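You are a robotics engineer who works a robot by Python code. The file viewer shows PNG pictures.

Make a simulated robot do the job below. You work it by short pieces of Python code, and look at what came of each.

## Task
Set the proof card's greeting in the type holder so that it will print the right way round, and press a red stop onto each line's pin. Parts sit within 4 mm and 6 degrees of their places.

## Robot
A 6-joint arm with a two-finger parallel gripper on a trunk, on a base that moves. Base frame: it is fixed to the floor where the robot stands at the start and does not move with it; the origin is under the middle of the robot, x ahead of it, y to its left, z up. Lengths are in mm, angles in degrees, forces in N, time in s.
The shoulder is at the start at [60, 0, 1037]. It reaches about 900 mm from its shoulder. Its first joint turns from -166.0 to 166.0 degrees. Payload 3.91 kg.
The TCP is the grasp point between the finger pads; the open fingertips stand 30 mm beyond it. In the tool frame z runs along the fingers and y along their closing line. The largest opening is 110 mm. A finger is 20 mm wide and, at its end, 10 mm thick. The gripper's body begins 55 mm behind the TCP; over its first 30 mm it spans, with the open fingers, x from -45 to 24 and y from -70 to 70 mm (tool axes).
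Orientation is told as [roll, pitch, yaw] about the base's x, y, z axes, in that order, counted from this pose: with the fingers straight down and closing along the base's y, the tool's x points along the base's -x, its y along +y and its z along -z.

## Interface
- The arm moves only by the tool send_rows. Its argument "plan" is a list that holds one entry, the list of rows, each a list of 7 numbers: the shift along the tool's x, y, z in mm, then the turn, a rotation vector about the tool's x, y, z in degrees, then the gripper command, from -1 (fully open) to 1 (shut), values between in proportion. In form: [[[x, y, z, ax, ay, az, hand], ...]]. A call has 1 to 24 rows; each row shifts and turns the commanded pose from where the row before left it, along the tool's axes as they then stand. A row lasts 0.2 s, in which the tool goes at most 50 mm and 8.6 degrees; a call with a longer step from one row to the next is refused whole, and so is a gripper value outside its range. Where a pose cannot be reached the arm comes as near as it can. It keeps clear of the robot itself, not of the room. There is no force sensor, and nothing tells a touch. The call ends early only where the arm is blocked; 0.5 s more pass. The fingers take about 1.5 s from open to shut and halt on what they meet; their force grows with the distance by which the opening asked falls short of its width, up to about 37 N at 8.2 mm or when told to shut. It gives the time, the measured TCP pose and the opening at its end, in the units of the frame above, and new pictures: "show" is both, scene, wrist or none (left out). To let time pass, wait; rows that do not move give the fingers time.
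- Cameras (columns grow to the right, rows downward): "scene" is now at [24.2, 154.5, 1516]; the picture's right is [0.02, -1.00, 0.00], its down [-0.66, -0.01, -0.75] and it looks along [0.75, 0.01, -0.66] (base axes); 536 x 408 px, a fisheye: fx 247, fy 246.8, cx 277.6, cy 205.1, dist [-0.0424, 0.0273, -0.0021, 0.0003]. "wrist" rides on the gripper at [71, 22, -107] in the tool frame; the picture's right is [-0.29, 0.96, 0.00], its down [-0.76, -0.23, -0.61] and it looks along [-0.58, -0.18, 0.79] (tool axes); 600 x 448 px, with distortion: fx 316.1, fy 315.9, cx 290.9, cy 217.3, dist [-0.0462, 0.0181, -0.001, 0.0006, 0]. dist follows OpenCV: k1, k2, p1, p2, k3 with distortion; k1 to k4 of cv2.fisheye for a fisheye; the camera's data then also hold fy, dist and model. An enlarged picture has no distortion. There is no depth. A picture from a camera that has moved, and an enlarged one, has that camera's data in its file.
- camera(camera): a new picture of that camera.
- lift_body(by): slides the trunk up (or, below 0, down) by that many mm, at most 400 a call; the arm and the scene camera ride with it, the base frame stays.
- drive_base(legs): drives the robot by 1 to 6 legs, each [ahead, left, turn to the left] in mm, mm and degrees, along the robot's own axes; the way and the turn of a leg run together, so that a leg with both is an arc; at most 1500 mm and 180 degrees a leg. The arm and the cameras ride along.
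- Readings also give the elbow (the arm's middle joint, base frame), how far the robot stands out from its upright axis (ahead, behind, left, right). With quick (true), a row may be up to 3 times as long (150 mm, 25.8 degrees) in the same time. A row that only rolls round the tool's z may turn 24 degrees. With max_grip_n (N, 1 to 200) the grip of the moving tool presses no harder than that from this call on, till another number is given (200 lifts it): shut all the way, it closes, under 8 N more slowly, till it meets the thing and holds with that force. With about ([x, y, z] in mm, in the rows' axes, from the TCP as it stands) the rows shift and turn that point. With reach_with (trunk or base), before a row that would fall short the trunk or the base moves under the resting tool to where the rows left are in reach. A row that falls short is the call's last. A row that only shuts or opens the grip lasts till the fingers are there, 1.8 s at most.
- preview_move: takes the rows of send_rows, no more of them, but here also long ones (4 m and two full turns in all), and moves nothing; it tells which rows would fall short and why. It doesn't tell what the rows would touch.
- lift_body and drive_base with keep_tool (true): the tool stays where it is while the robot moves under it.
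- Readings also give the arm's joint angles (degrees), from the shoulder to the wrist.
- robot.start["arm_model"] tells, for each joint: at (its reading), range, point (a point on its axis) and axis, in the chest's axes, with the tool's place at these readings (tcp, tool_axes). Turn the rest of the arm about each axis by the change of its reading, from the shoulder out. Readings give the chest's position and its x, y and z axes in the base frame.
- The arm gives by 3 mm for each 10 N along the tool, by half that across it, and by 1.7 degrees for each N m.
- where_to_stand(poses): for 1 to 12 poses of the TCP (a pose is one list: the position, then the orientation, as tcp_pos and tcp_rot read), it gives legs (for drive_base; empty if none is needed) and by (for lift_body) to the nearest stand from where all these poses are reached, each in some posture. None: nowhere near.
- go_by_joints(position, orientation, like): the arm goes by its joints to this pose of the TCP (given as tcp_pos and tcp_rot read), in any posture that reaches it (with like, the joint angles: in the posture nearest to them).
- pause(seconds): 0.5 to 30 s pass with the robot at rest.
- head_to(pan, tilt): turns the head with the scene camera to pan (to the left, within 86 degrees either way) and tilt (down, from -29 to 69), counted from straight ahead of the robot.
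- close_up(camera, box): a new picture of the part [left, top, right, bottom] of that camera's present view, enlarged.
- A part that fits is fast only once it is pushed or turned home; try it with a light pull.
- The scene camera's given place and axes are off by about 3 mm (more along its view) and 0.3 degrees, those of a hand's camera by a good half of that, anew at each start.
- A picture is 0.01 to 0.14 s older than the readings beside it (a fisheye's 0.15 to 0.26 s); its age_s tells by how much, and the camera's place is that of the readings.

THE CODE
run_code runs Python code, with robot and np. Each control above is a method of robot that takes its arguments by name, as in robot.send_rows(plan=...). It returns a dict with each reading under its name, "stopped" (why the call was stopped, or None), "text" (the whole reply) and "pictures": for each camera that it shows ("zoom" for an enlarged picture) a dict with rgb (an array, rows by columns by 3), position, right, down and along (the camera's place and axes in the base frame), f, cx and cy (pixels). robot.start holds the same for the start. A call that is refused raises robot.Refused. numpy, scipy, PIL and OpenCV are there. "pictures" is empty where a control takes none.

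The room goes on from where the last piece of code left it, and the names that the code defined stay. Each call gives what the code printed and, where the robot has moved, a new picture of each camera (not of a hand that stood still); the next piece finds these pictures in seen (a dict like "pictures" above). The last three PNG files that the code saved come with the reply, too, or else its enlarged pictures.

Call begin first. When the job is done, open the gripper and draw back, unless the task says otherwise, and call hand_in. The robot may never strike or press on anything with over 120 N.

Request:
begin()

```text
The code runs in /workdir/runs/start0.
clock: 0.0
tcp_pos: [310.4, -160.3, 1081.0]
tcp_rot: [0.1, 0.0, -0.1]
gripper_width: 110.0
joint angles: [32.6, 1.8, 0.0, 103.3, 0.0, 74.9, -32.6]
elbow: [46.1, 8.6, 1401.4]
trunk travel left (down, up): [-477.0, 113.0]
robot x, y, heading: [0.9, -1.2, -0.3]
stands out: [364.0, 296.0, 296.0, 296.0]
chest position: [0.8, 0.2, 1037.1]
chest axes: [[1.0, 0.0, -0.0001], [0.0, 1.0, -0.0002], [0.0001, 0.0002, 1.0]]
head pan, tilt: [0.9, 41.3]
at 0 s; pictures: scene, wrist
```

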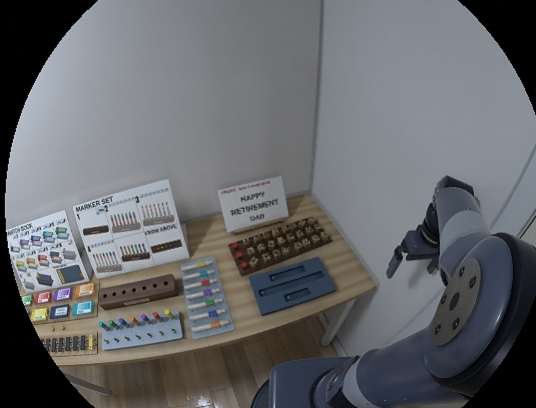

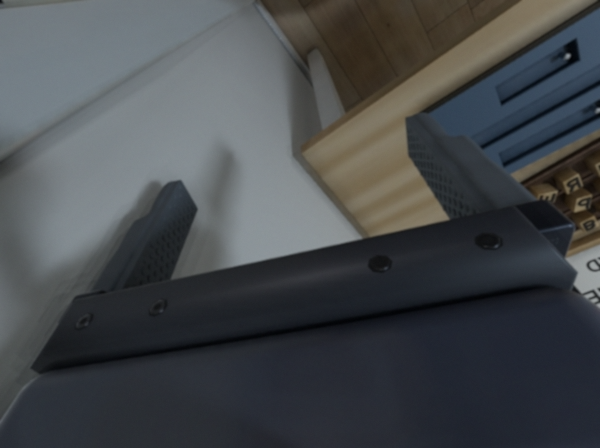

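```python
print({k:v for k,v in robot.start.items() if k not in('pictures',)})
from PIL import Image
import cv2
def save(p,name): Image.fromarray(p['rgb']).save(name)
r=robot.close_up(camera='scene',box=[210,168,300,238]); save(r['pictures']['zoom'],'a.png')
print({k:v for k,v in r['pictures']['zoom'].items() if k!='rgb'}, r['pictures']['zoom']['rgb'].shape)
r=robot.close_up(camera='scene',box=[222,200,342,290]); save(r['pictures']['zoom'],'b.png')
r=robot.close_up(camera='scene',box=[235,240,345,323]); save(r['pictures']['zoom'],'c.png')
```

```text
{'stopped': None, 'text': 'clock: 0.0\ntcp_pos: [310.4, -160.3, 1081.0]\ntcp_rot: [0.1, 0.0, -0.1]\ngripper_width: 110.0\njoint angles: [32.6, 1.8, 0.0, 103.3, 0.0, 74.9, -32.6]\nelbow: [46.1, 8.6, 1401.4]\ntrunk travel left (down, up): [-477.0, 113.0]\nrobot x, y, heading: [0.9, -1.2, -0.3]\nstands out: [364.0, 296.0, 296.0, 296.0]\nchest position: [0.8, 0.2, 1037.1]\nchest axes: [[1.0, 0.0, -0.0001], [0.0, 1.0, -0.0002], [0.0001, 0.0002, 1.0]]\nhead pan, tilt: [0.9, 41.3]', 'clock': 0.0, 'tcp_pos': [310.4, -160.3, 1081.0], 'tcp_rot': [0.1, 0.0, -0.1], 'gripper_width': 110.0, 'joint angles': [32.6, 1.8, 0.0, 103.3, 0.0, 74.9, -32.6], 'elbow': [46.1, 8.6, 1401.4], 'trunk travel left (down, up)': [-477.0, 113.0], 'robot x, y, heading': [0.9, -1.2, -0.3], 'stands out': [364.0, 296.0, 296.0, 296.0], 'chest position': [0.8, 0.2, 1037.1], 'chest axes': [[1.0, 0.0, -0.0001], [0.0, 1.0, -0.0002], [0.0001, 0.0002, 1.0]], 'head pan, tilt': [0.9, 41.3], 'arm_model': {'at': [32.65, 1.82, 0.0, 103.29, 0.0, 74.89, -32.65], 'range': [[-164.0, 164.0], [-84.0, 118.0], [0.0, 0.0], [2.0, 152.0], [-164.0, 164.0], [-115.0, 115.0], [-172.0, 172.0]], 'point': [[59.9, -0.2, -165.5], [59.9, -0.2, 0.2], [62.8, -2.1, 109.3], [44.4, 9.6, 364.9], [125.2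, -42.1, 307.9], [310.9, -161.1, 248.3], [310.9, -161.1, 178.3]], 'axis': [[0.0001, 0.0002, -1.0], [0.5395, 0.842, 0.0002], [0.0, 0.0, 0.0], [0.5395, 0.842, 0.0002], [0.8129, -0.5207, -0.2608], [0.5395, 0.842, 0.0002], [0.0, 0.0002, -1.0]], 'slides': [False, False, False, False, False, False, False], 'tcp': [310.9, -161.1, 43.3], 'tool_axes': [[-1.0, 0.0, 0.0], [0.0, 1.0, 0.0002], [0.0, 0.0002, -1.0]]}}
{'position': array([  24.2,  154.5, 1516. ]), 'right': array([ 1.630e-02, -9.999e-01,  2.000e-04]), 'down': array([-0.6602, -0.0109, -0.751 ]), 'along': array([ 0.7509,  0.0121, -0.6603]), 'f': 1426.2, 'cx': 405.1, 'cy': 280.4, 'age_s': 0.202} (536, 536, 3)
at 0 s; pictures: a.png, b.png, c.png
```

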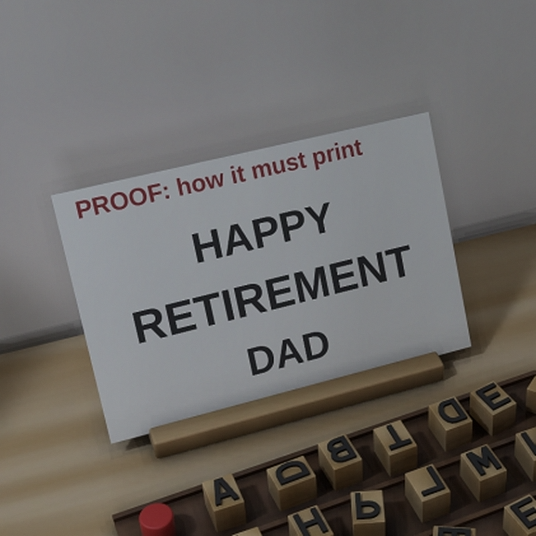

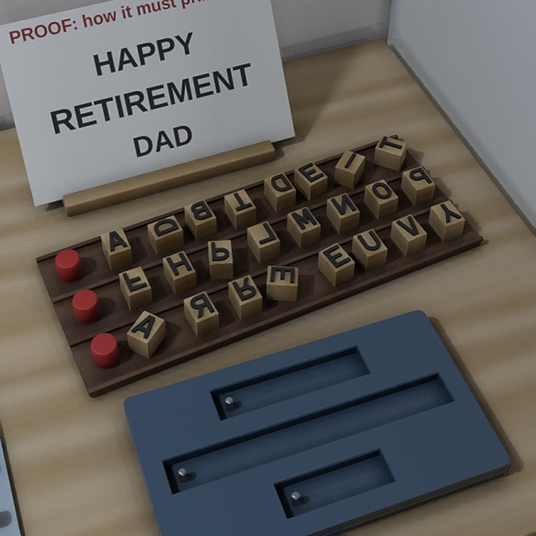

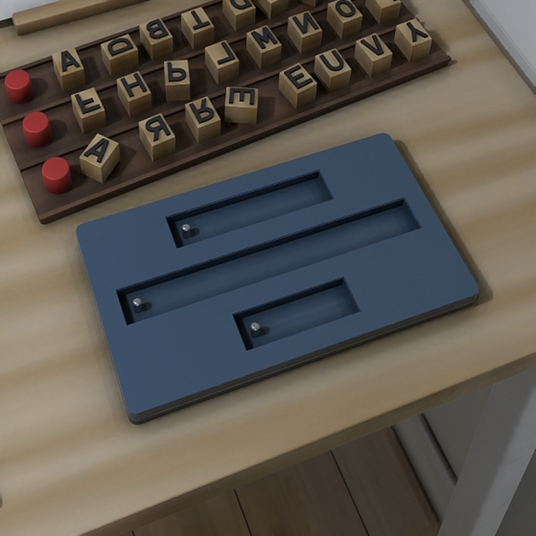

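```python
from scipy.spatial.transform import Rotation as Rot
import time
R0=np.diag([-1.,1,-1])
def rpy2R(r): return Rot.from_euler('xyz',r,degrees=True).as_matrix()@R0
def R2rpy(R): return Rot.from_matrix(R@R0.T).as_euler('xyz',degrees=True)
for c,p in robot.start['pictures'].items(): print(c,{k:v for k,v in p.items() if k!='rgb'})
def camR(p): return np.array([p['right'],p['down'],p['along']]).T
def Kof(p): return np.array([[p['f'],0,p['cx']],[0,p.get('fy',p['f']),p['cy']],[0,0,1.]])
def isfish(p): return 'fish' in str(p.get('model',''))
def ray(p,uv):
    uv=np.array(uv,float).reshape(-1,1,2)
    if 'dist' in p and p['dist'] is not None:
        if isfish(p): n=cv2.fisheye.undistortPoints(uv,Kof(p),np.array(p['dist'],float))
        else: n=cv2.undistortPoints(uv,Kof(p),np.array(p['dist'],float))
    else: n=cv2.undistortPoints(uv,Kof(p),None)
    n=n.reshape(-1,2); d=np.c_[n,np.ones(len(n))]@camR(p).T
    return d/np.linalg.norm(d,axis=1)[:,None]
def onz(p,uv,z):
    d=ray(p,uv); o=np.array(p['position']); return o+d*((z-o[2])/d[:,2])[:,None]
def proj(p,X):
    X=np.array(X,float).reshape(-1,3); Xc=(X-np.array(p['position']))@np.linalg.inv(camR(p)).T
    if 'dist' in p and p['dist'] is not None:
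        if isfish(p): uv,_=cv2.fisheye.projectPoints(Xc.reshape(-1,1,3),np.zeros(3),np.zeros(3),Kof(p),np.array(p['dist'],float))
        else: uv,_=cv2.projectPoints(Xc,np.zeros(3),np.zeros(3),Kof(p),np.array(p['dist'],float))
    else: uv,_=cv2.projectPoints(Xc,np.zeros(3),np.zeros(3),Kof(p),None)
    return uv.reshape(-1,2)
S0=robot.start['pictures']['scene'];W0=robot.start['pictures']['wrist']
def tri(obs):
    A=np.zeros((3,3));b=np.zeros(3)
    for p,uv in obs:
        d=ray(p,uv)[0];M=np.eye(3)-np.outer(d,d);A+=M;b+=M@np.array(p['position'])
    X=np.linalg.solve(A,b)
    return X,[np.round(np.linalg.norm(np.cross(X-np.array(p['position']),ray(p,uv)[0])),1) for p,uv in obs]
print(tri([(S0,(377,286)),(W0,(301,152))]))
for z in (750,800):
  print(onz(S0,[(377,286),(312,194),(249,279),(318,256),(337,290),(261,316),(229,243),(314,217),(332,240),(240,276),(219,190),(60,366)],z).round())
```

```text
scene {'position': array([  24.2,  154.5, 1516. ]), 'right': array([ 1.630e-02, -9.999e-01,  2.000e-04]), 'down': array([-0.6602, -0.0109, -0.751 ]), 'along': array([ 0.7509,  0.0121, -0.6603]), 'f': 247.0, 'cx': 277.6, 'cy': 205.1, 'fy': 246.8, 'dist': array([-0.0424,  0.0273, -0.0021,  0.0003]), 'model': 'fisheye', 'age_s': 0.202}
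wrist {'position': array([ 240.5, -137.4, 1188.2]), 'right': array([ 0.2899,  0.9571, -0.0018]), 'down': array([ 0.7601, -0.2291,  0.6082]), 'along': array([ 0.5816, -0.1777, -0.7938]), 'f': 316.1, 'cx': 290.9, 'cy': 217.3, 'fy': 315.9, 'dist': array([-0.0462,  0.0181, -0.001 ,  0.0006,  0.    ]), 'model': 'radial', 'age_s': 0.049}
(array([ 417.93889896, -178.86423319,  808.00552697]), [np.float64(1.6), np.float64(1.6)])
[[ 448. -206.  750.]
 [ 982.   -2.  750.]
 [ 490.  265.  750.]
 [ 598.    7.  750.]
 [ 443.  -49.  750.]
 [ 344.  214.  750.]
 [ 658.  363.  750.]
 [ 817.    4.  750.]
 [ 680.  -60.  750.]
 [ 501.  299.  750.]
 [1009.  474.  750.]
 [ -10.  950.  750.]]
[[ 421. -183.  800.]
 [ 920.    8.  800.]
 [ 459.  258.  800.]
 [ 561.   16.  800.]
 [ 415.  -36.  800.]
 [ 323.  210.  800.]
 [ 616.  349.  800.]
 [ 765.   14.  800.]
 [ 637.  -46.  800.]
 [ 470.  290.  800.]
 [ 944.  453.  800.]
 [  -8.  898.  800.]]
at 0 s; pictures: none, as the robot has not moved
```

```python
st={'pos':np.array(robot.start['tcp_pos']),'R':rpy2R(robot.start['tcp_rot']),'g':-1.0,'last':robot.start}
def upd(r):
    st['pos']=np.array(r['tcp_pos']);st['R']=rpy2R(r['tcp_rot']);st['last']=r;st['w']=r['gripper_width']
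    if r['stopped']: print('STOPPED',r['stopped'])
    return r
def mkrows(p0,Ra,p1,Rb,g,step=45,astep=8):
    p0=np.array(p0,float);p1=np.array(p1,float)
    rv=Rot.from_matrix(Ra.T@Rb).as_rotvec(degrees=True)
    if np.linalg.norm(rv[:2])<1e-6 and astep>=8: astep=20
    n=int(max(1,np.ceil(np.linalg.norm(p1-p0)/step),np.ceil(np.linalg.norm(rv)/astep)))
    rows=[];R=Ra.copy();dR=Rot.from_rotvec(rv/n,degrees=True).as_matrix()
    for i in range(n):
        d=R.T@((p1-p0)/n); rows.append([float(x) for x in (*d,*(rv/n),g)]); R=R@dR
    return rows
def send(rows,show=None,**k):
    r=None
    for i in range(0,len(rows),24):
        kw=dict(k)
        if show and i+24>=len(rows): kw['show']=show
        r=upd(robot.send_rows(plan=[rows[i:i+24]],**kw))
        if r['stopped']: break
    return r
def move(p,R=None,g=None,step=45,astep=8,show=None,**k):
    if R is None: R=st['R']
    if g is not None: st['g']=g
    return send(mkrows(st['pos'],st['R'],p,R,st['g'],step,astep),show,**k)
def info(): 
    r=st['last'];print('t',r['clock'],'pos',r['tcp_pos'],'rot',r['tcp_rot'],'w',r['gripper_width'],'J',r['joint angles'])
def Ry(y): return rpy2R([0,0,y])
rows=mkrows(st['pos'],st['R'],[470,100,1040],Ry(22.8),-1)
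print(robot.preview_move(plan=[rows])['text'])
r=move([470,100,1040],Ry(22.8),show='both');info();print(r['text'])
V=[r['pictures']['wrist']]
```

```text
every row is in reach
t 1.9 pos [469.5, 101.2, 1037.3] rot [0.0, 0.2, 22.8] w 110.0 J [-13.7, 23.2, 0.0, 86.4, -0.1, 70.6, -9.2]
clock: 1.9
tcp_pos: [469.5, 101.2, 1037.3]
tcp_rot: [0.0, 0.2, 22.8]
gripper_width: 110.0
joint angles: [-13.7, 23.2, 0.0, 86.4, -0.1, 70.6, -9.2]
elbow: [172.5, 25.9, 1382.0]
joints allow a turn about the tool's z of: [180.0, -160.0]
trunk travel left (down, up): [-477.0, 113.0]
robot x, y, heading: [0.9, -1.2, -0.3]
stands out: [519.0, 296.0, 296.0, 296.0]
chest position: [1.3, 0.7, 1037.1]
chest axes: [[1.0, -0.0001, -0.0006], [0.0001, 1.0, -0.0007], [0.0006, 0.0007, 1.0]]
head pan, tilt: [0.9, 41.3]
at 2 s; pictures: scene, wrist
```

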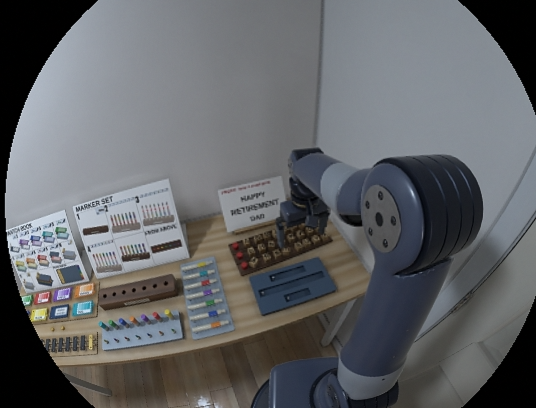

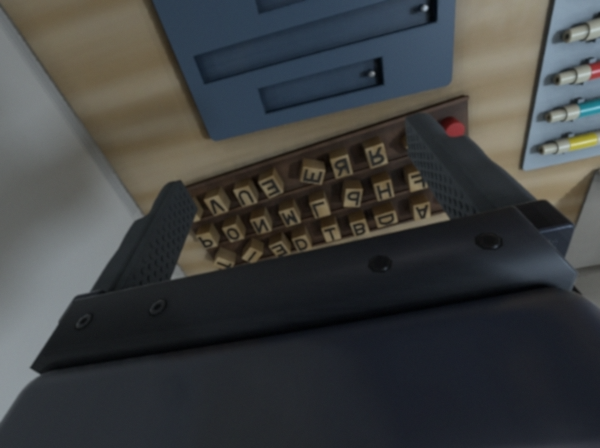

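```python
PSI=22.8
def T2B(u,v,z=0,psi=None):
    a=np.radians(PSI);return np.array([u*np.sin(a)+v*np.cos(a),-u*np.cos(a)+v*np.sin(a),z])
def B2T(P):
    P=np.array(P,float);a=np.radians(PSI);return np.stack([P[...,0]*np.sin(a)-P[...,1]*np.cos(a),P[...,0]*np.cos(a)+P[...,1]*np.sin(a),P[...,2]],-1)
def ortho(p,u0,u1,v0,v1,z,s=3):
    us=u0+(np.arange(int((u1-u0)*s))+.5)/s; vs=v1-(np.arange(int((v1-v0)*s))+.5)/s
    U,Vv=np.meshgrid(us,vs);a=np.radians(PSI)
    X=np.stack([U*np.sin(a)+Vv*np.cos(a),-U*np.cos(a)+Vv*np.sin(a),np.full_like(U,z)],-1).reshape(-1,3)
    Xc=(X-np.array(p['position']))@np.linalg.inv(camR(p)).T
    x=Xc[:,0]/Xc[:,2];y=Xc[:,1]/Xc[:,2]
    if p.get('dist') is not None:
        d=p['dist'];r2=x*x+y*y
        if isfish(p):
            r=np.sqrt(r2)+1e-9;th=np.arctan(r);k=th*(1+d[0]*th**2+d[1]*th**4+d[2]*th**6+d[3]*th**8)/r;x=x*k;y=y*k
        else:
            k=1+d[0]*r2+d[1]*r2**2+d[4]*r2**3
            x,y=x*k+2*d[2]*x*y+d[3]*(r2+2*x*x),y*k+d[2]*(r2+2*y*y)+2*d[3]*x*y
    mx=(p['f']*x+p['cx']).reshape(U.shape).astype(np.float32);my=(p.get('fy',p['f'])*y+p['cy']).reshape(U.shape).astype(np.float32)
    return cv2.remap(p['rgb'],mx,my,cv2.INTER_CUBIC)
def gam(im,g=0.65): return (255*(im/255.)**g).astype(np.uint8)
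def snap():
    r=robot.camera(camera='wrist');p=r['pictures']['wrist'];p['tcp']=st['pos'].copy();p['R']=st['R'].copy();return p
V=[]
for (u,v) in [(70,420),(130,440),(10,440),(10,620),(100,620),(180,620)]:
    move(T2B(u,v,970),Ry(PSI));info();V.append(snap())
Image.fromarray(gam(np.vstack([np.hstack([V[i]['rgb'][:300] for i in range(j,j+2)]) for j in (0,2,4)]))).save('a.png')
```

```text
t 3.0 pos [415.7, 97.3, 970.3] rot [-0.2, -0.3, 23.1] w 110.0 J [-15.3, 21.3, 0.0, 102.4, 0.0, 55.9, -7.7]
t 3.8 pos [456.3, 49.6, 970.1] rot [0.3, 0.2, 22.5] w 110.0 J [-7.0, 25.6, 0.0, 96.2, 0.2, 58.5, -15.6]
t 5.0 pos [408.7, 159.4, 971.3] rot [-0.3, 0.0, 23.0] w 110.0 J [-24.8, 23.3, 0.0, 99.4, -0.3, 57.3, 2.0]
t 7.2 pos [576.4, 233.8, 969.4] rot [0.1, -0.2, 22.5] w 110.0 J [-24.2, 48.3, 0.0, 58.6, 0.1, 72.8, 1.7]
t 8.4 pos [610.0, 147.4, 970.1] rot [0.1, -0.2, 23.1] w 110.0 J [-15.0, 48.6, 0.0, 58.0, 0.1, 73.2, -8.1]
t 9.3 pos [641.2, 73.9, 970.0] rot [0.1, 0.4, 22.6] w 110.0 J [-7.2, 51.9, 0.0, 51.9, 0.0, 76.5, -15.4]
at 9 s; pictures: scene, wrist, a.png
```

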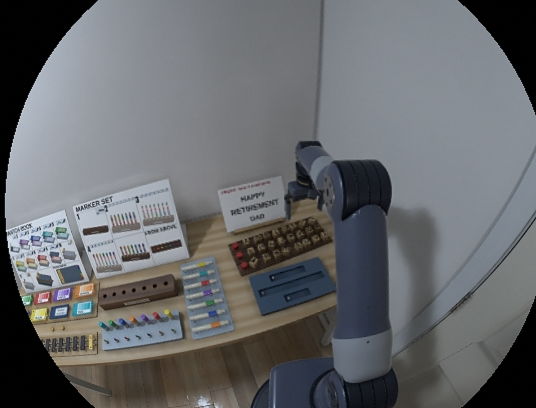

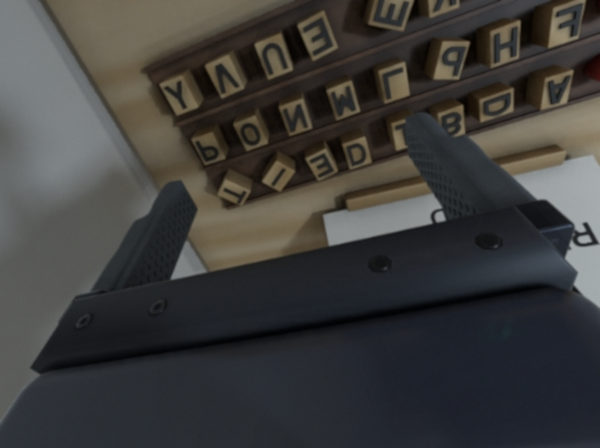

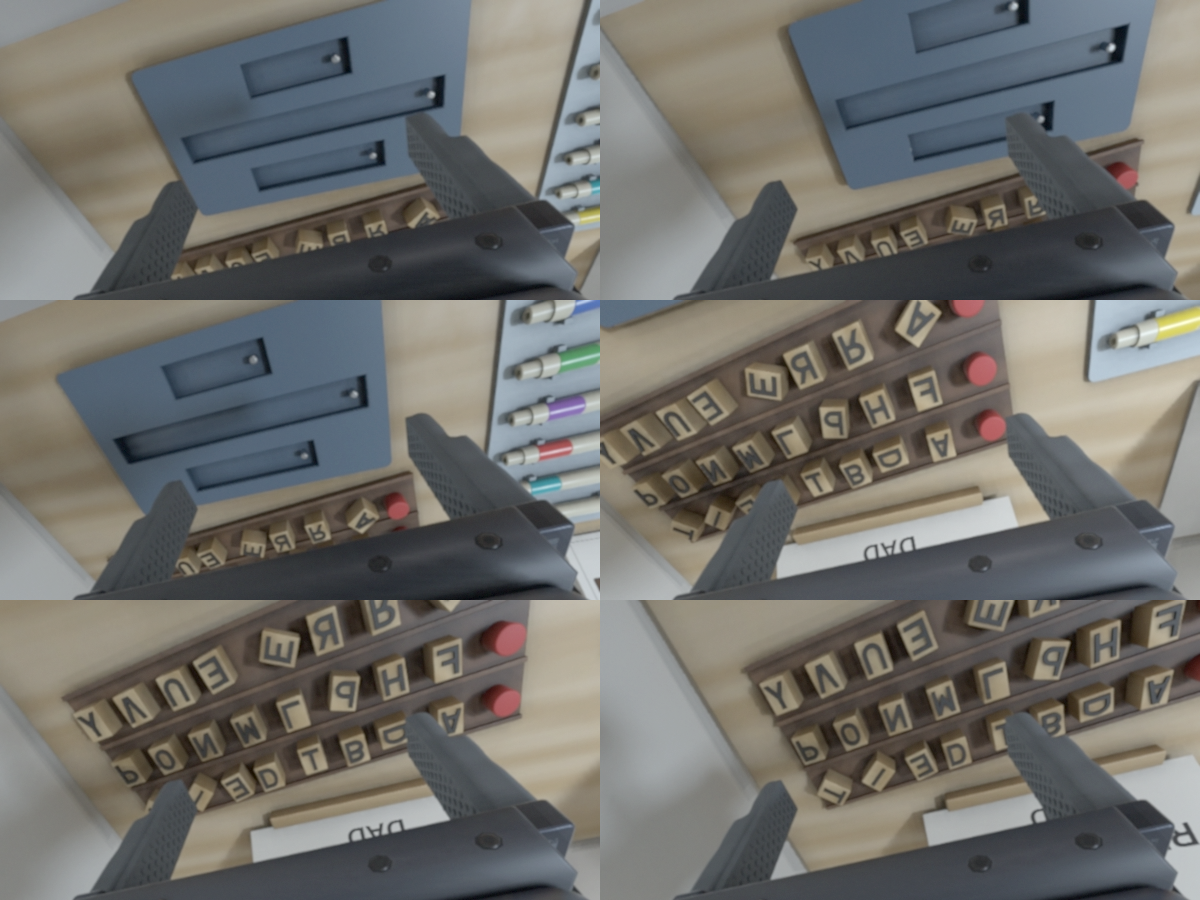

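```python
cmd={'p':T2B(180,620,970),'R':Ry(PSI)}
LOG=[]
def move(p,R=None,g=None,step=45,astep=8,show=None,**k):
    if R is None: R=cmd['R']
    if g is not None: st['g']=g
    rows=mkrows(cmd['p'],cmd['R'],p,R,st['g'],step,astep)
    r=send(rows,show,**k)
    cmd['p']=np.array(p,float);cmd['R']=R.copy()
    e=st['pos']-cmd['p'];er=Rot.from_matrix(st['R']@R.T).as_rotvec(degrees=True)
    LOG.append((cmd['p'].copy(),R.copy(),e,er))
    return r
def err(): 
    l=LOG[-1];print('t',st['last']['clock'],'cmd',B2T(l[0]).round(1),'e',B2T(l[2]).round(1),'er',B2T(l[3]).round(2),'w',st['w'])
def tag(p):
    p['tcp']=st['pos'].copy();p['R']=st['R'].copy();p['cp']=cmd['p'].copy();p['cR']=cmd['R'].copy();return p
def snap(): return tag(robot.camera(camera='wrist')['pictures']['wrist'])
def zoom(box,cam='wrist'): return tag(robot.close_up(camera=cam,box=[int(b) for b in box])['pictures']['zoom'])
Z=[]
for (u,v,z) in [(200,590,970),(140,590,970),(80,590,970),(20,590,970),(20,420,970),(80,420,970),(140,420,970)]:
    move(T2B(u,v,z),Ry(PSI));err();Z.append((snap(),zoom([170,0,420,250])))
z=Z[1][1];print({k:v for k,v in z.items() if k!='rgb'},z['rgb'].shape)
Image.fromarray(gam(np.hstack([Z[1][1]['rgb'],Z[5][1]['rgb']]))).save('a.png')
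Image.fromarray(gam(np.vstack([ortho(Z[i][0],-80,290,550,720,835,3) for i in (0,3)]))).save('b.png')
```

```text
t 10.0 cmd [200. 590. 970.] e [-0.3 -0.9 -1.1] er [-0.3  0.2 -0.1] w 110.0
t 10.8 cmd [140. 590. 970.] e [-0.1  0.4  1.3] er [-0.5  0.  -0.3] w 110.0
t 11.6 cmd [ 80. 590. 970.] e [-0.3 -2.4  1.5] er [-0.4 -0.1 -0.2] w 110.0
t 12.5 cmd [ 20. 590. 970.] e [-0.7  0.1  0.2] er [-0.4 -0.1 -0.3] w 110.0
t 14.4 cmd [ 20. 420. 970.] e [-1.9 -2.   4.6] er [-0.3  0.  -0.3] w 110.0
t 15.3 cmd [ 80. 420. 970.] e [-0.8  0.6  1.4] er [-0.4  0.2 -0.1] w 110.0
t 16.1 cmd [140. 420. 970.] e [ 0.8 -1.2  2.1] er [-0.4  0.2 -0.1] w 110.0
{'position': array([ 523.6,   92.1, 1077.3]), 'right': array([-0.0974,  0.9952, -0.0032]), 'down': array([0.7935, 0.0796, 0.6035]), 'along': array([ 0.6008,  0.0562, -0.7974]), 'f': 553.8, 'cx': 292.9, 'cy': 388.8, 'age_s': 0.028, 'tcp': array([598.5,  99.8, 971.3]), 'R': array([[-0.92384435, -0.38268343, -0.00806227],
       [-0.38266886,  0.92387953, -0.0033395 ],
       [ 0.00872654,  0.        , -0.99996192]]), 'cp': array([598.15144154,  99.57335478, 970.        ]), 'cR': array([[-0.92186315, -0.38751559,  0.        ],
       [-0.38751559,  0.92186315,  0.        ],
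       [ 0.        ,  0.        , -1.        ]])} (447, 600, 3)
at 16 s; pictures: scene, wrist, a.png, b.png
```

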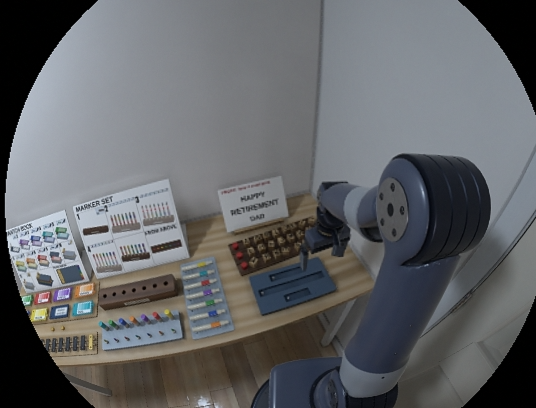

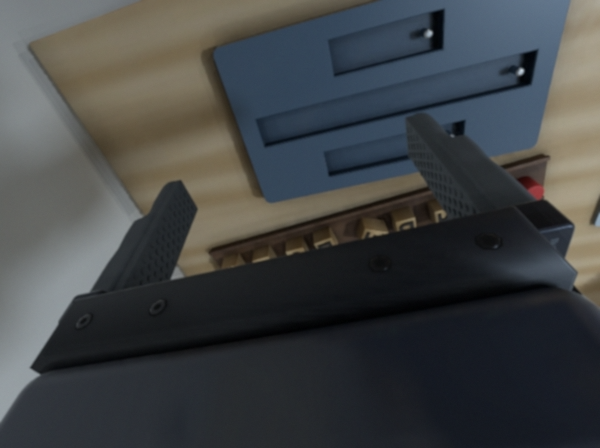

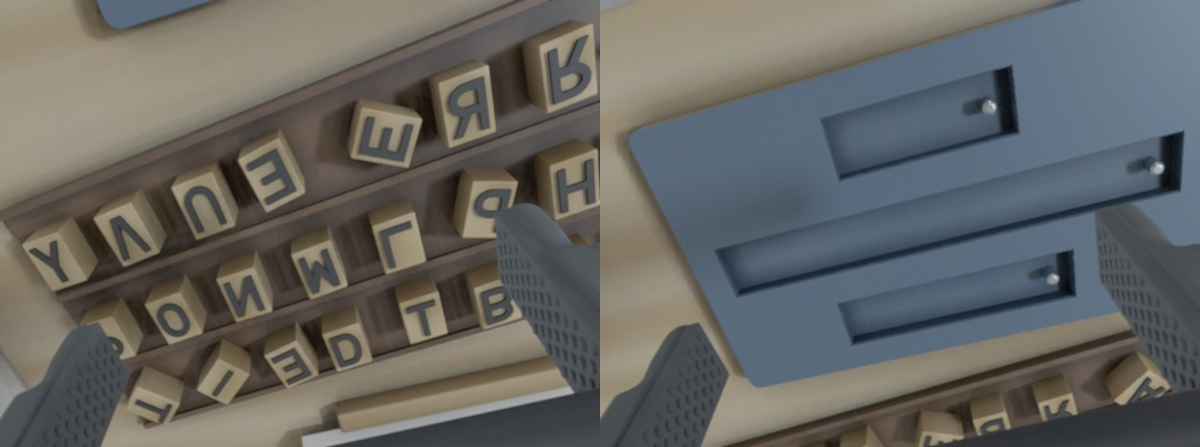

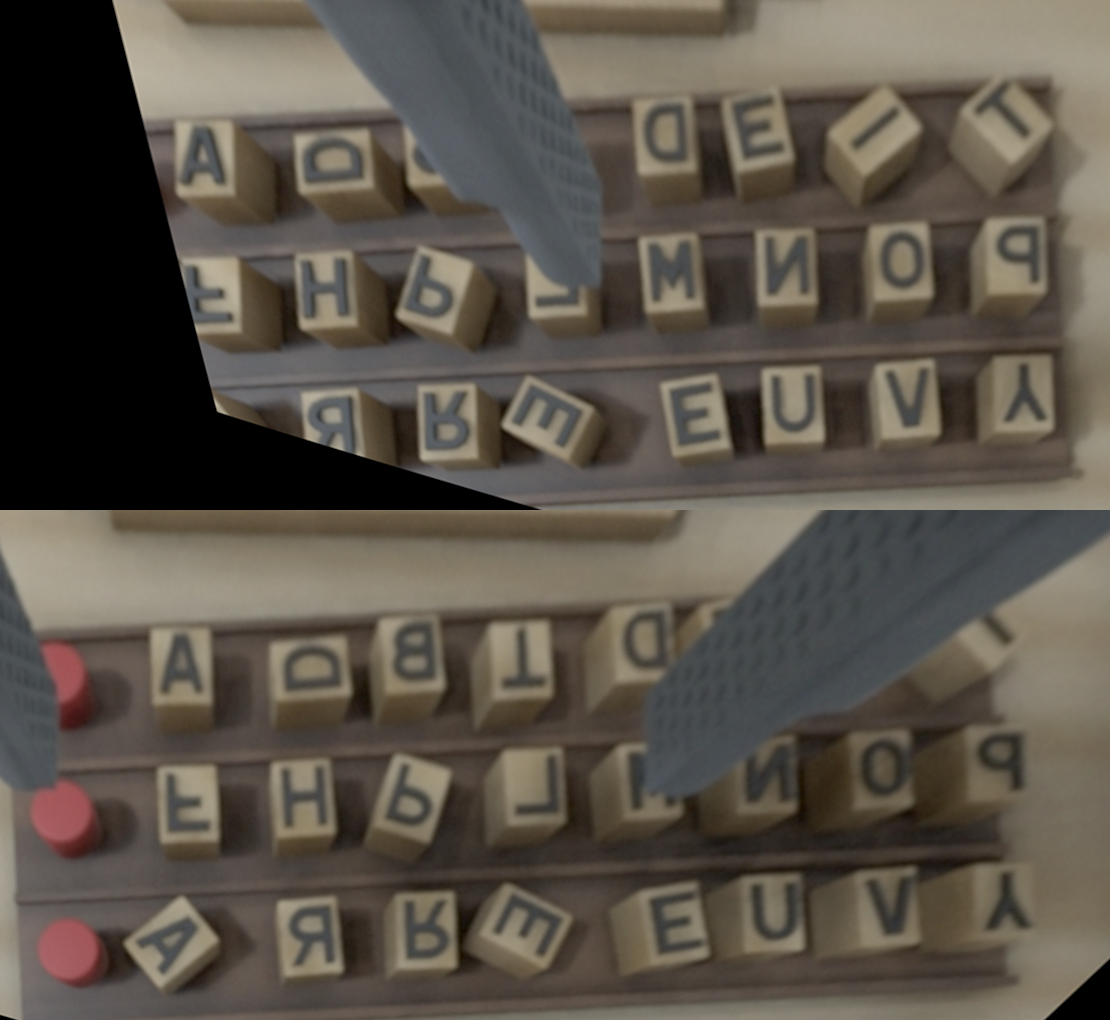

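```python
ims=[gam(ortho(Z[i][1],-90,220,360,540,822,3)) for i in (4,5,6)]
Image.fromarray(np.vstack(ims)).save('a.png')
for l in LOG: print(l[2].round(1),l[3].round(2))
print(st['last']['text'])
```

```text
[-0.9 -0.1 -1.1] [ 0.07  0.35 -0.1 ]
[0.3 0.2 1.3] [-0.19  0.46 -0.3 ]
[-2.3 -0.7  1.5] [-0.25  0.33 -0.2 ]
[-0.1  0.7  0.2] [-0.25  0.33 -0.3 ]
[-2.5  1.   4.6] [-0.12  0.28 -0.3 ]
[0.2 1.  1.4] [ 0.03  0.45 -0.1 ]
[-0.8 -1.2  2.1] [ 0.03  0.45 -0.1 ]
clock: 16.1
tcp_pos: [440.6, 32.5, 972.1]
tcp_rot: [0.2, 0.4, 22.7]
gripper_width: 110.0
joint angles: [-4.8, 23.3, 0.0, 99.3, 0.1, 57.7, -17.8]
elbow: [177.8, 8.8, 1384.7]
joints allow a turn about the tool's z of: [190.0, -150.0]
trunk travel left (down, up): [-477.0, 113.0]
robot x, y, heading: [0.9, -1.2, -0.3]
stands out: [490.0, 296.0, 296.0, 296.0]
chest position: [0.5, -0.0, 1036.5]
chest axes: [[1.0, 0.0001, -0.0005], [-0.0001, 1.0, -0.0005], [0.0005, 0.0005, 1.0]]
head pan, tilt: [0.9, 41.3]
at 16 s; pictures: a.png
```

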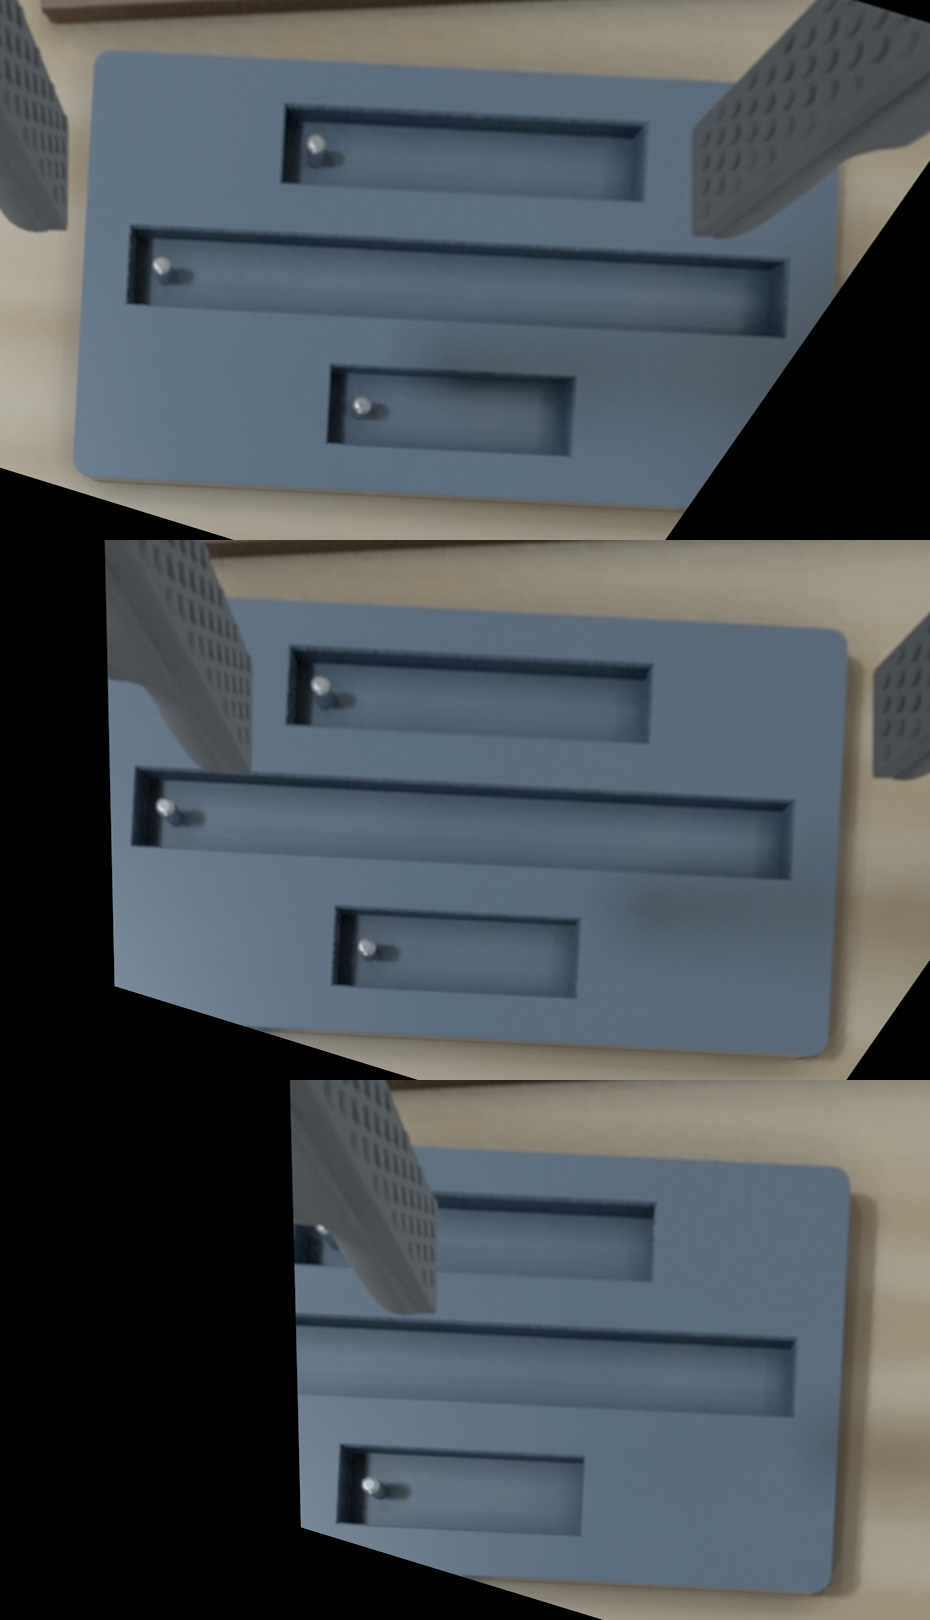

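```python
C=[Z[i][1] for i in (4,5,6)]
for (u,v,z,y) in [(60,450,915,20),(60,440,960,65),(70,450,970,110),(100,450,915,110),(20,450,915,110),(60,450,1000,150),(60,450,940,65),(60,440,960,-25),(60,450,970,-70),(20,450,915,-70),(100,450,915,-70),(60,450,1000,-110),(60,430,1000,20)]:
    move(T2B(u,v,z),Ry(y));err();C.append(zoom([160,0,430,230]))
ims=[cv2.resize(gam(c['rgb']),(400,298)) for c in C]
Image.fromarray(np.vstack([np.hstack(ims[i:i+4]) for i in range(0,16,4)])).save('a.png')
```

```text
t 17.1 cmd [ 60. 450. 915.] e [-0.2 -0.   0.6] er [-0.32 -0.39  0.1 ] w 110.0
Traceback (most recent call last):
  File "code7", line 4, in <module>
    move(T2B(u,v,z),Ry(y));err();C.append(zoom([160,0,430,230]))
    ~~~~^^^^^^^^^^^^^^^^^^
  File "code5", line 8, in move
    r=send(rows,show,**k)
  File "code3", line 21, in send
    r=upd(robot.send_rows(plan=[rows[i:i+24]],**kw))
          ~~~~~~~~~~~~~~~^^^^^^^^^^^^^^^^^^^^^^^^^^
Refused: row 1 steps farther than a row can; nothing moved
at 17 s; pictures: scene, wrist, 044_zoom.png
```

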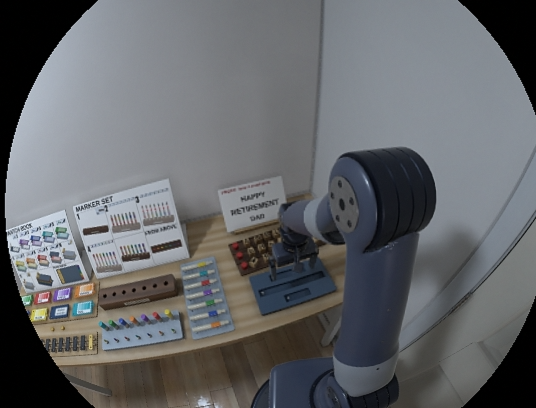

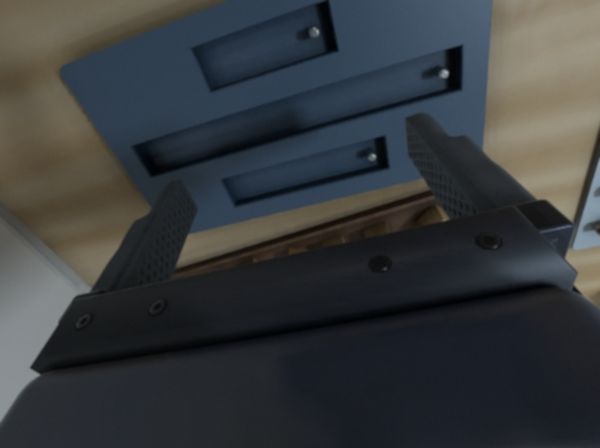

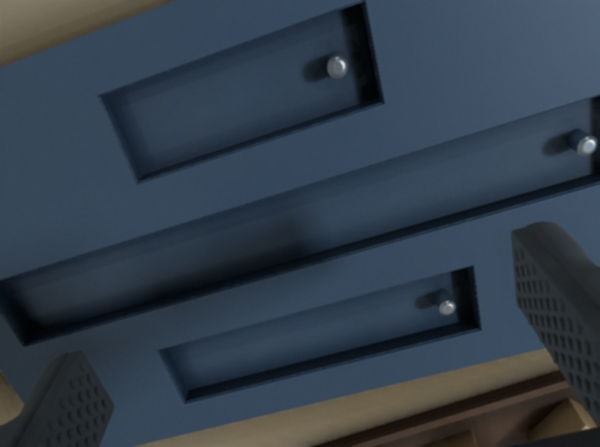

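```python
def mkrows(p0,Ra,p1,Rb,g,step=45,astep=8):
    p0=np.array(p0,float);p1=np.array(p1,float)
    rv=Rot.from_matrix(Ra.T@Rb).as_rotvec(degrees=True)
    if np.linalg.norm(rv[:2])<1e-6 and np.linalg.norm(p1-p0)<1e-6 and astep>=8: astep=18; rv[:2]=0; p1=p0
    n=int(max(1,np.ceil(np.linalg.norm(p1-p0)/step),np.ceil(np.linalg.norm(rv)/astep)))
    rows=[];R=Ra.copy();dR=Rot.from_rotvec(rv/n,degrees=True).as_matrix()
    for i in range(n):
        d=R.T@((p1-p0)/n); rows.append([float(x) for x in (*d,*(rv/n),g)]); R=R@dR
    return rows
for (u,v,z,y) in [(60,440,960,65),(70,450,970,110),(100,450,915,110),(20,450,915,110),(60,450,1000,150),(60,450,940,65),(60,440,960,-25),(60,450,970,-70),(20,450,915,-70),(100,450,915,-70),(60,450,1000,-110),(60,430,1000,20)]:
    move(T2B(u,v,z),Ry(y));err();C.append(zoom([160,0,430,230]))
ims=[cv2.resize(gam(c['rgb']),(400,298)) for c in C]
Image.fromarray(np.vstack([np.hstack(ims[i:i+4]) for i in range(0,16,4)])).save('a.png')
```

```text
t 18.7 cmd [ 60. 440. 960.] e [-0.1 -0.5  0. ] er [-0.22 -0.06 -0.1 ] w 110.0
t 20.4 cmd [ 70. 450. 970.] e [-0.2 -0.8  2.1] er [-0.3  -0.08 -0.2 ] w 110.0
t 21.3 cmd [100. 450. 915.] e [1.3 2.1 2. ] er [-0.4   0.02  0.  ] w 110.0
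t 22.2 cmd [ 20. 450. 915.] e [ 1.6 -2.6  1.8] er [-0.41 -0.28 -0.2 ] w 110.0
t 23.8 cmd [  60.  450. 1000.] e [-0.3  0.2  2.1] er [-0.2  0.1  0.1] w 110.0
t 26.3 cmd [ 60. 450. 940.] e [-0.4 -0.   1.5] er [-0.22 -0.06 -0.3 ] w 110.0
t 29.0 cmd [ 60. 440. 960.] e [-0.5 -0.9  1.5] er [-0.36 -0.05 -0.3 ] w 110.0
t 30.8 cmd [ 60. 450. 970.] e [-0.1 -0.7  1.7] er [-0.39  0.12 -0.4 ] w 110.0
t 31.5 cmd [ 20. 450. 915.] e [-1.5 -0.8  1.5] er [-0.51 -0.17 -0.4 ] w 110.0
t 32.4 cmd [100. 450. 915.] e [-2.   1.   1.1] er [-0.29  0.12 -0.3 ] w 110.0
t 33.8 cmd [  60.  450. 1000.] e [0.5 1.4 3.6] er [-0.42 -0.16 -0.5 ] w 110.0
t 37.5 cmd [  60.  430. 1000.] e [-2.  -1.   2.4] er [-0.51 -0.28  0.1 ] w 110.0
at 38 s; pictures: scene, wrist, a.png
```

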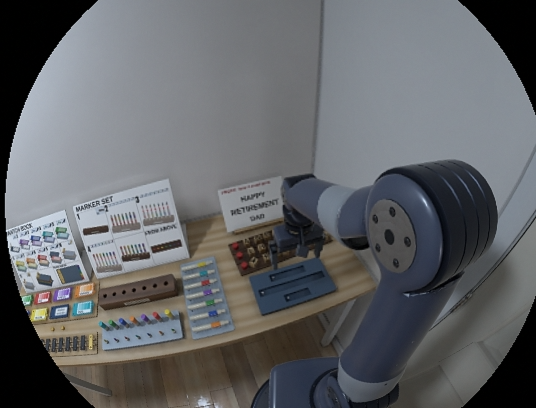

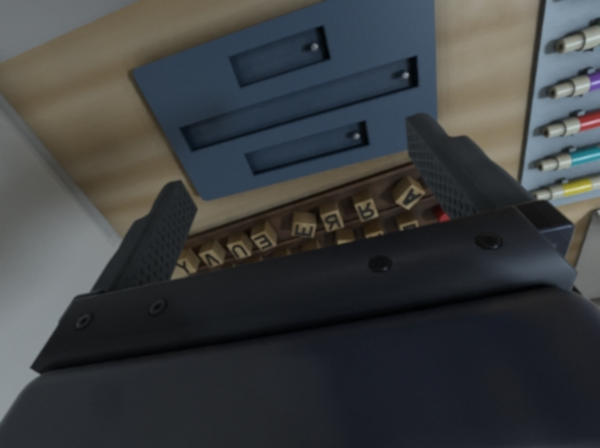

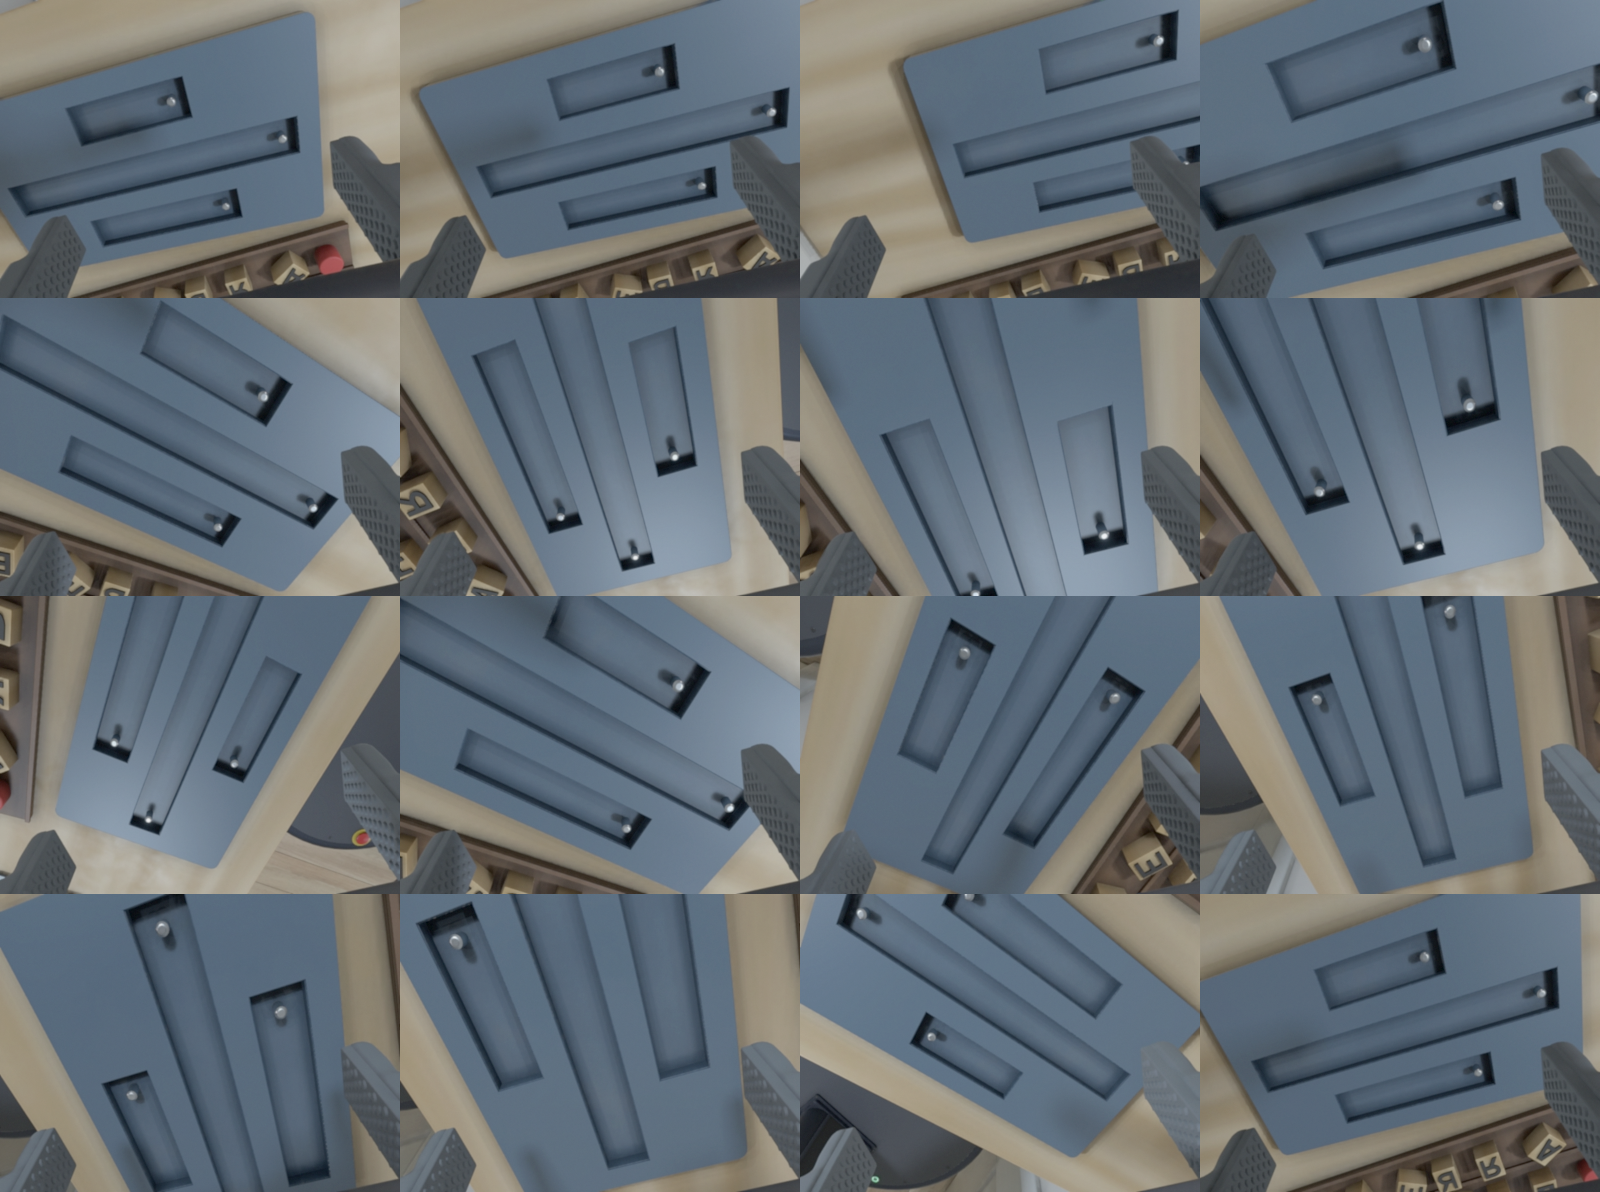

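```python
from scipy.optimize import least_squares
from scipy.ndimage import map_coordinates, gaussian_filter
def orth(R):
    U,_,Vt=np.linalg.svd(R);return U@Vt
snaps=V+[z[0] for z in Z]+[snap()]
Rm=Rot.from_matrix([orth(s['R'].T@camR(s)) for s in snaps]).mean().as_matrix()
pm=np.mean([s['R'].T@(s['position']-s['tcp']) for s in snaps],0)
print(Rm.round(4),pm.round(2),np.std([s['R'].T@(s['position']-s['tcp']) for s in snaps],0))
RELA=orth(camR(Z[4][0]).T@camR(Z[4][1]));RELB=orth(camR(snaps[-1]).T@camR(C[-1]))
for i,c in enumerate(C): c['rel']=RELA if i<3 else RELB
for z in Z: z[1]['rel']=RELA
def setpose(p,Rt,pt,he=np.zeros(6)):
    q=dict(p);Rc=Rt@Rot.from_rotvec(he[3:],degrees=True).as_matrix()@Rm@p.get('rel',np.eye(3))
    q['position']=pt+Rt@(pm+he[:3]);q['right'],q['down'],q['along']=Rc.T;return q
def readpose(p):
    Rt=orth(camR(p))@p.get('rel',np.eye(3)).T@Rm.T;return Rt,np.array(p['position'])-Rt@pm
def projz(p,X):
    Xc=(np.array(X)-p['position'])@camR(p);return Xc[:,:2]/Xc[:,2:]*p['f']+[p['cx'],p['cy']]
# holder params: cx,cy,z,yaw,L1,L2,L3,W,spacing
c0=T2B(64.5,448.1,815.5);HP=np.array([c0[0],c0[1],815.5,19.85,124,225.5,83.5,26.7,44])
def H2B(a,b,dz=0,hp=None):
    hp=HP if hp is None else hp;t=np.radians(hp[3]);a=np.asarray(a,float);b=np.asarray(b,float)
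    return np.stack([hp[0]+a*np.sin(t)+b*np.cos(t),hp[1]-a*np.cos(t)+b*np.sin(t),hp[2]+dz+0*a],-1)
def B2H(P,hp=None):
    hp=HP if hp is None else hp;t=np.radians(hp[3]);P=np.asarray(P,float)-hp[:3]
    return np.stack([P[...,0]*np.sin(t)-P[...,1]*np.cos(t),P[...,0]*np.cos(t)+P[...,1]*np.sin(t),P[...,2]],-1)
def samples(hp):
    out=[]
    for s,(L,b0) in enumerate(zip(hp[4:7],(hp[8],0,-hp[8]))):
        W=hp[7]
        for sg in(1,-1):
            for a in np.arange(-L/2+4,L/2-3,5): out.append((a,b0+sg*W/2,0,-sg,s,0,sg))
            for b in np.arange(-W/2+3,W/2-2,2): out.append((sg*L/2,b0+b,-sg,0,s,1,sg))
    return np.array(out)
def gray(p): return np.log(p['rgb'].astype(float).mean(2)+8)
def edge_obs(q,hp,coarse=True,rng=1.6,mask=None):
    g=gaussian_filter(gray(q),0.7);S=samples(hp);h,w=g.shape
    def val(a,b):
        uv=projz(q,H2B(a.ravel(),b.ravel(),0,hp));ok=(uv[:,0]>2)&(uv[:,0]<w-3)&(uv[:,1]>2)&(uv[:,1]<h-3)
        v=map_coordinates(g,[uv[:,1],uv[:,0]],order=1,mode='nearest');v[~ok]=np.nan;return v.reshape(a.shape)
    da=db=0
    if coarse:
        best=-1
        for x in np.arange(-6,6.1,.5):
            for y in np.arange(-6,6.1,.5):
                e=val(S[:,0]+x-.6*S[:,2],S[:,1]+y-.6*S[:,3])-val(S[:,0]+x+.6*S[:,2],S[:,1]+y+.6*S[:,3])
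                sc=np.nansum(np.clip(e,-.1,.2))
                if sc>best: best=sc;da,db=x,y
    t=np.arange(-rng,rng+.01,.1);tt=np.array([-1,-.5,0,.5,1])
    A=S[:,0,None,None]+da+S[:,2,None,None]*t[None,:,None]+S[:,3,None,None]*tt
    B=S[:,1,None,None]+db+S[:,3,None,None]*t[None,:,None]+S[:,2,None,None]*tt
    P=np.exp(val(A,B)).mean(2);G=-(P[:,4:]-P[:,:-4])/P[:,:1];tm=t[2:-2]
    obs=[]
    for i in range(len(S)):
        if np.isnan(G[i]).any(): continue
        k=G[i].argmax()
        if k==0 or k==len(tm)-1 or G[i,k]<0.035: continue
        y0,y1,y2=G[i,k-1:k+2];o=tm[k]+.1*.5*(y0-y2)/(y0-2*y1+y2-1e-12)
        uv=projz(q,H2B([S[i,0]+da+S[i,2]*o],[S[i,1]+db+S[i,3]*o],0,hp))[0]
        obs.append((*uv,*S[i,4:]))
    return np.array(obs),(da,db)
def eres(q,obs,hp):
    d=np.c_[(obs[:,:2]-[q['cx'],q['cy']])/q['f'],np.ones(len(obs))]@camR(q).T
    X=q['position']+d*((hp[2]-q['position'][2])/d[:,2])[:,None];h=B2H(X,hp);s=obs[:,2].astype(int)
    return np.where(obs[:,3]==0,h[:,1]-(np.array([hp[8],0,-hp[8]])[s]+obs[:,4]*hp[7]/2),h[:,0]-obs[:,4]*hp[4:7][s]/2)
OB=[]
for c in C:
    o,sh=edge_obs(c,HP);OB.append(o);print(len(o),sh)
```

```text
[[-2.906e-01 -7.596e-01 -5.818e-01]
 [ 9.568e-01 -2.308e-01 -1.767e-01]
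 [-1.000e-04 -6.081e-01  7.939e-01]] [  71.52   21.7  -106.71] [0.86188362 0.77593939 0.97373444]
233 (np.float64(0.0), np.float64(0.0))
234 (np.float64(-0.5), np.float64(-0.5))
175 (np.float64(0.0), np.float64(0.0))
212 (np.float64(0.5), np.float64(0.5))
220 (np.float64(-0.5), np.float64(1.5))
207 (np.float64(-1.0), np.float64(0.5))
176 (np.float64(-1.5), np.float64(0.5))
146 (np.float64(-0.5), np.float64(0.5))
186 (np.float64(-1.5), np.float64(-0.5))
211 (np.float64(-0.5), np.float64(1.0))
204 (np.float64(0.0), np.float64(2.5))
193 (np.float64(-2.5), np.float64(0.5))
186 (np.float64(0.0), np.float64(1.0))
163 (np.float64(0.0), np.float64(1.5))
208 (np.float64(-1.0), np.float64(1.5))
234 (np.float64(-0.5), np.float64(0.0))
at 38 s; pictures: none, as the robot has not moved
```

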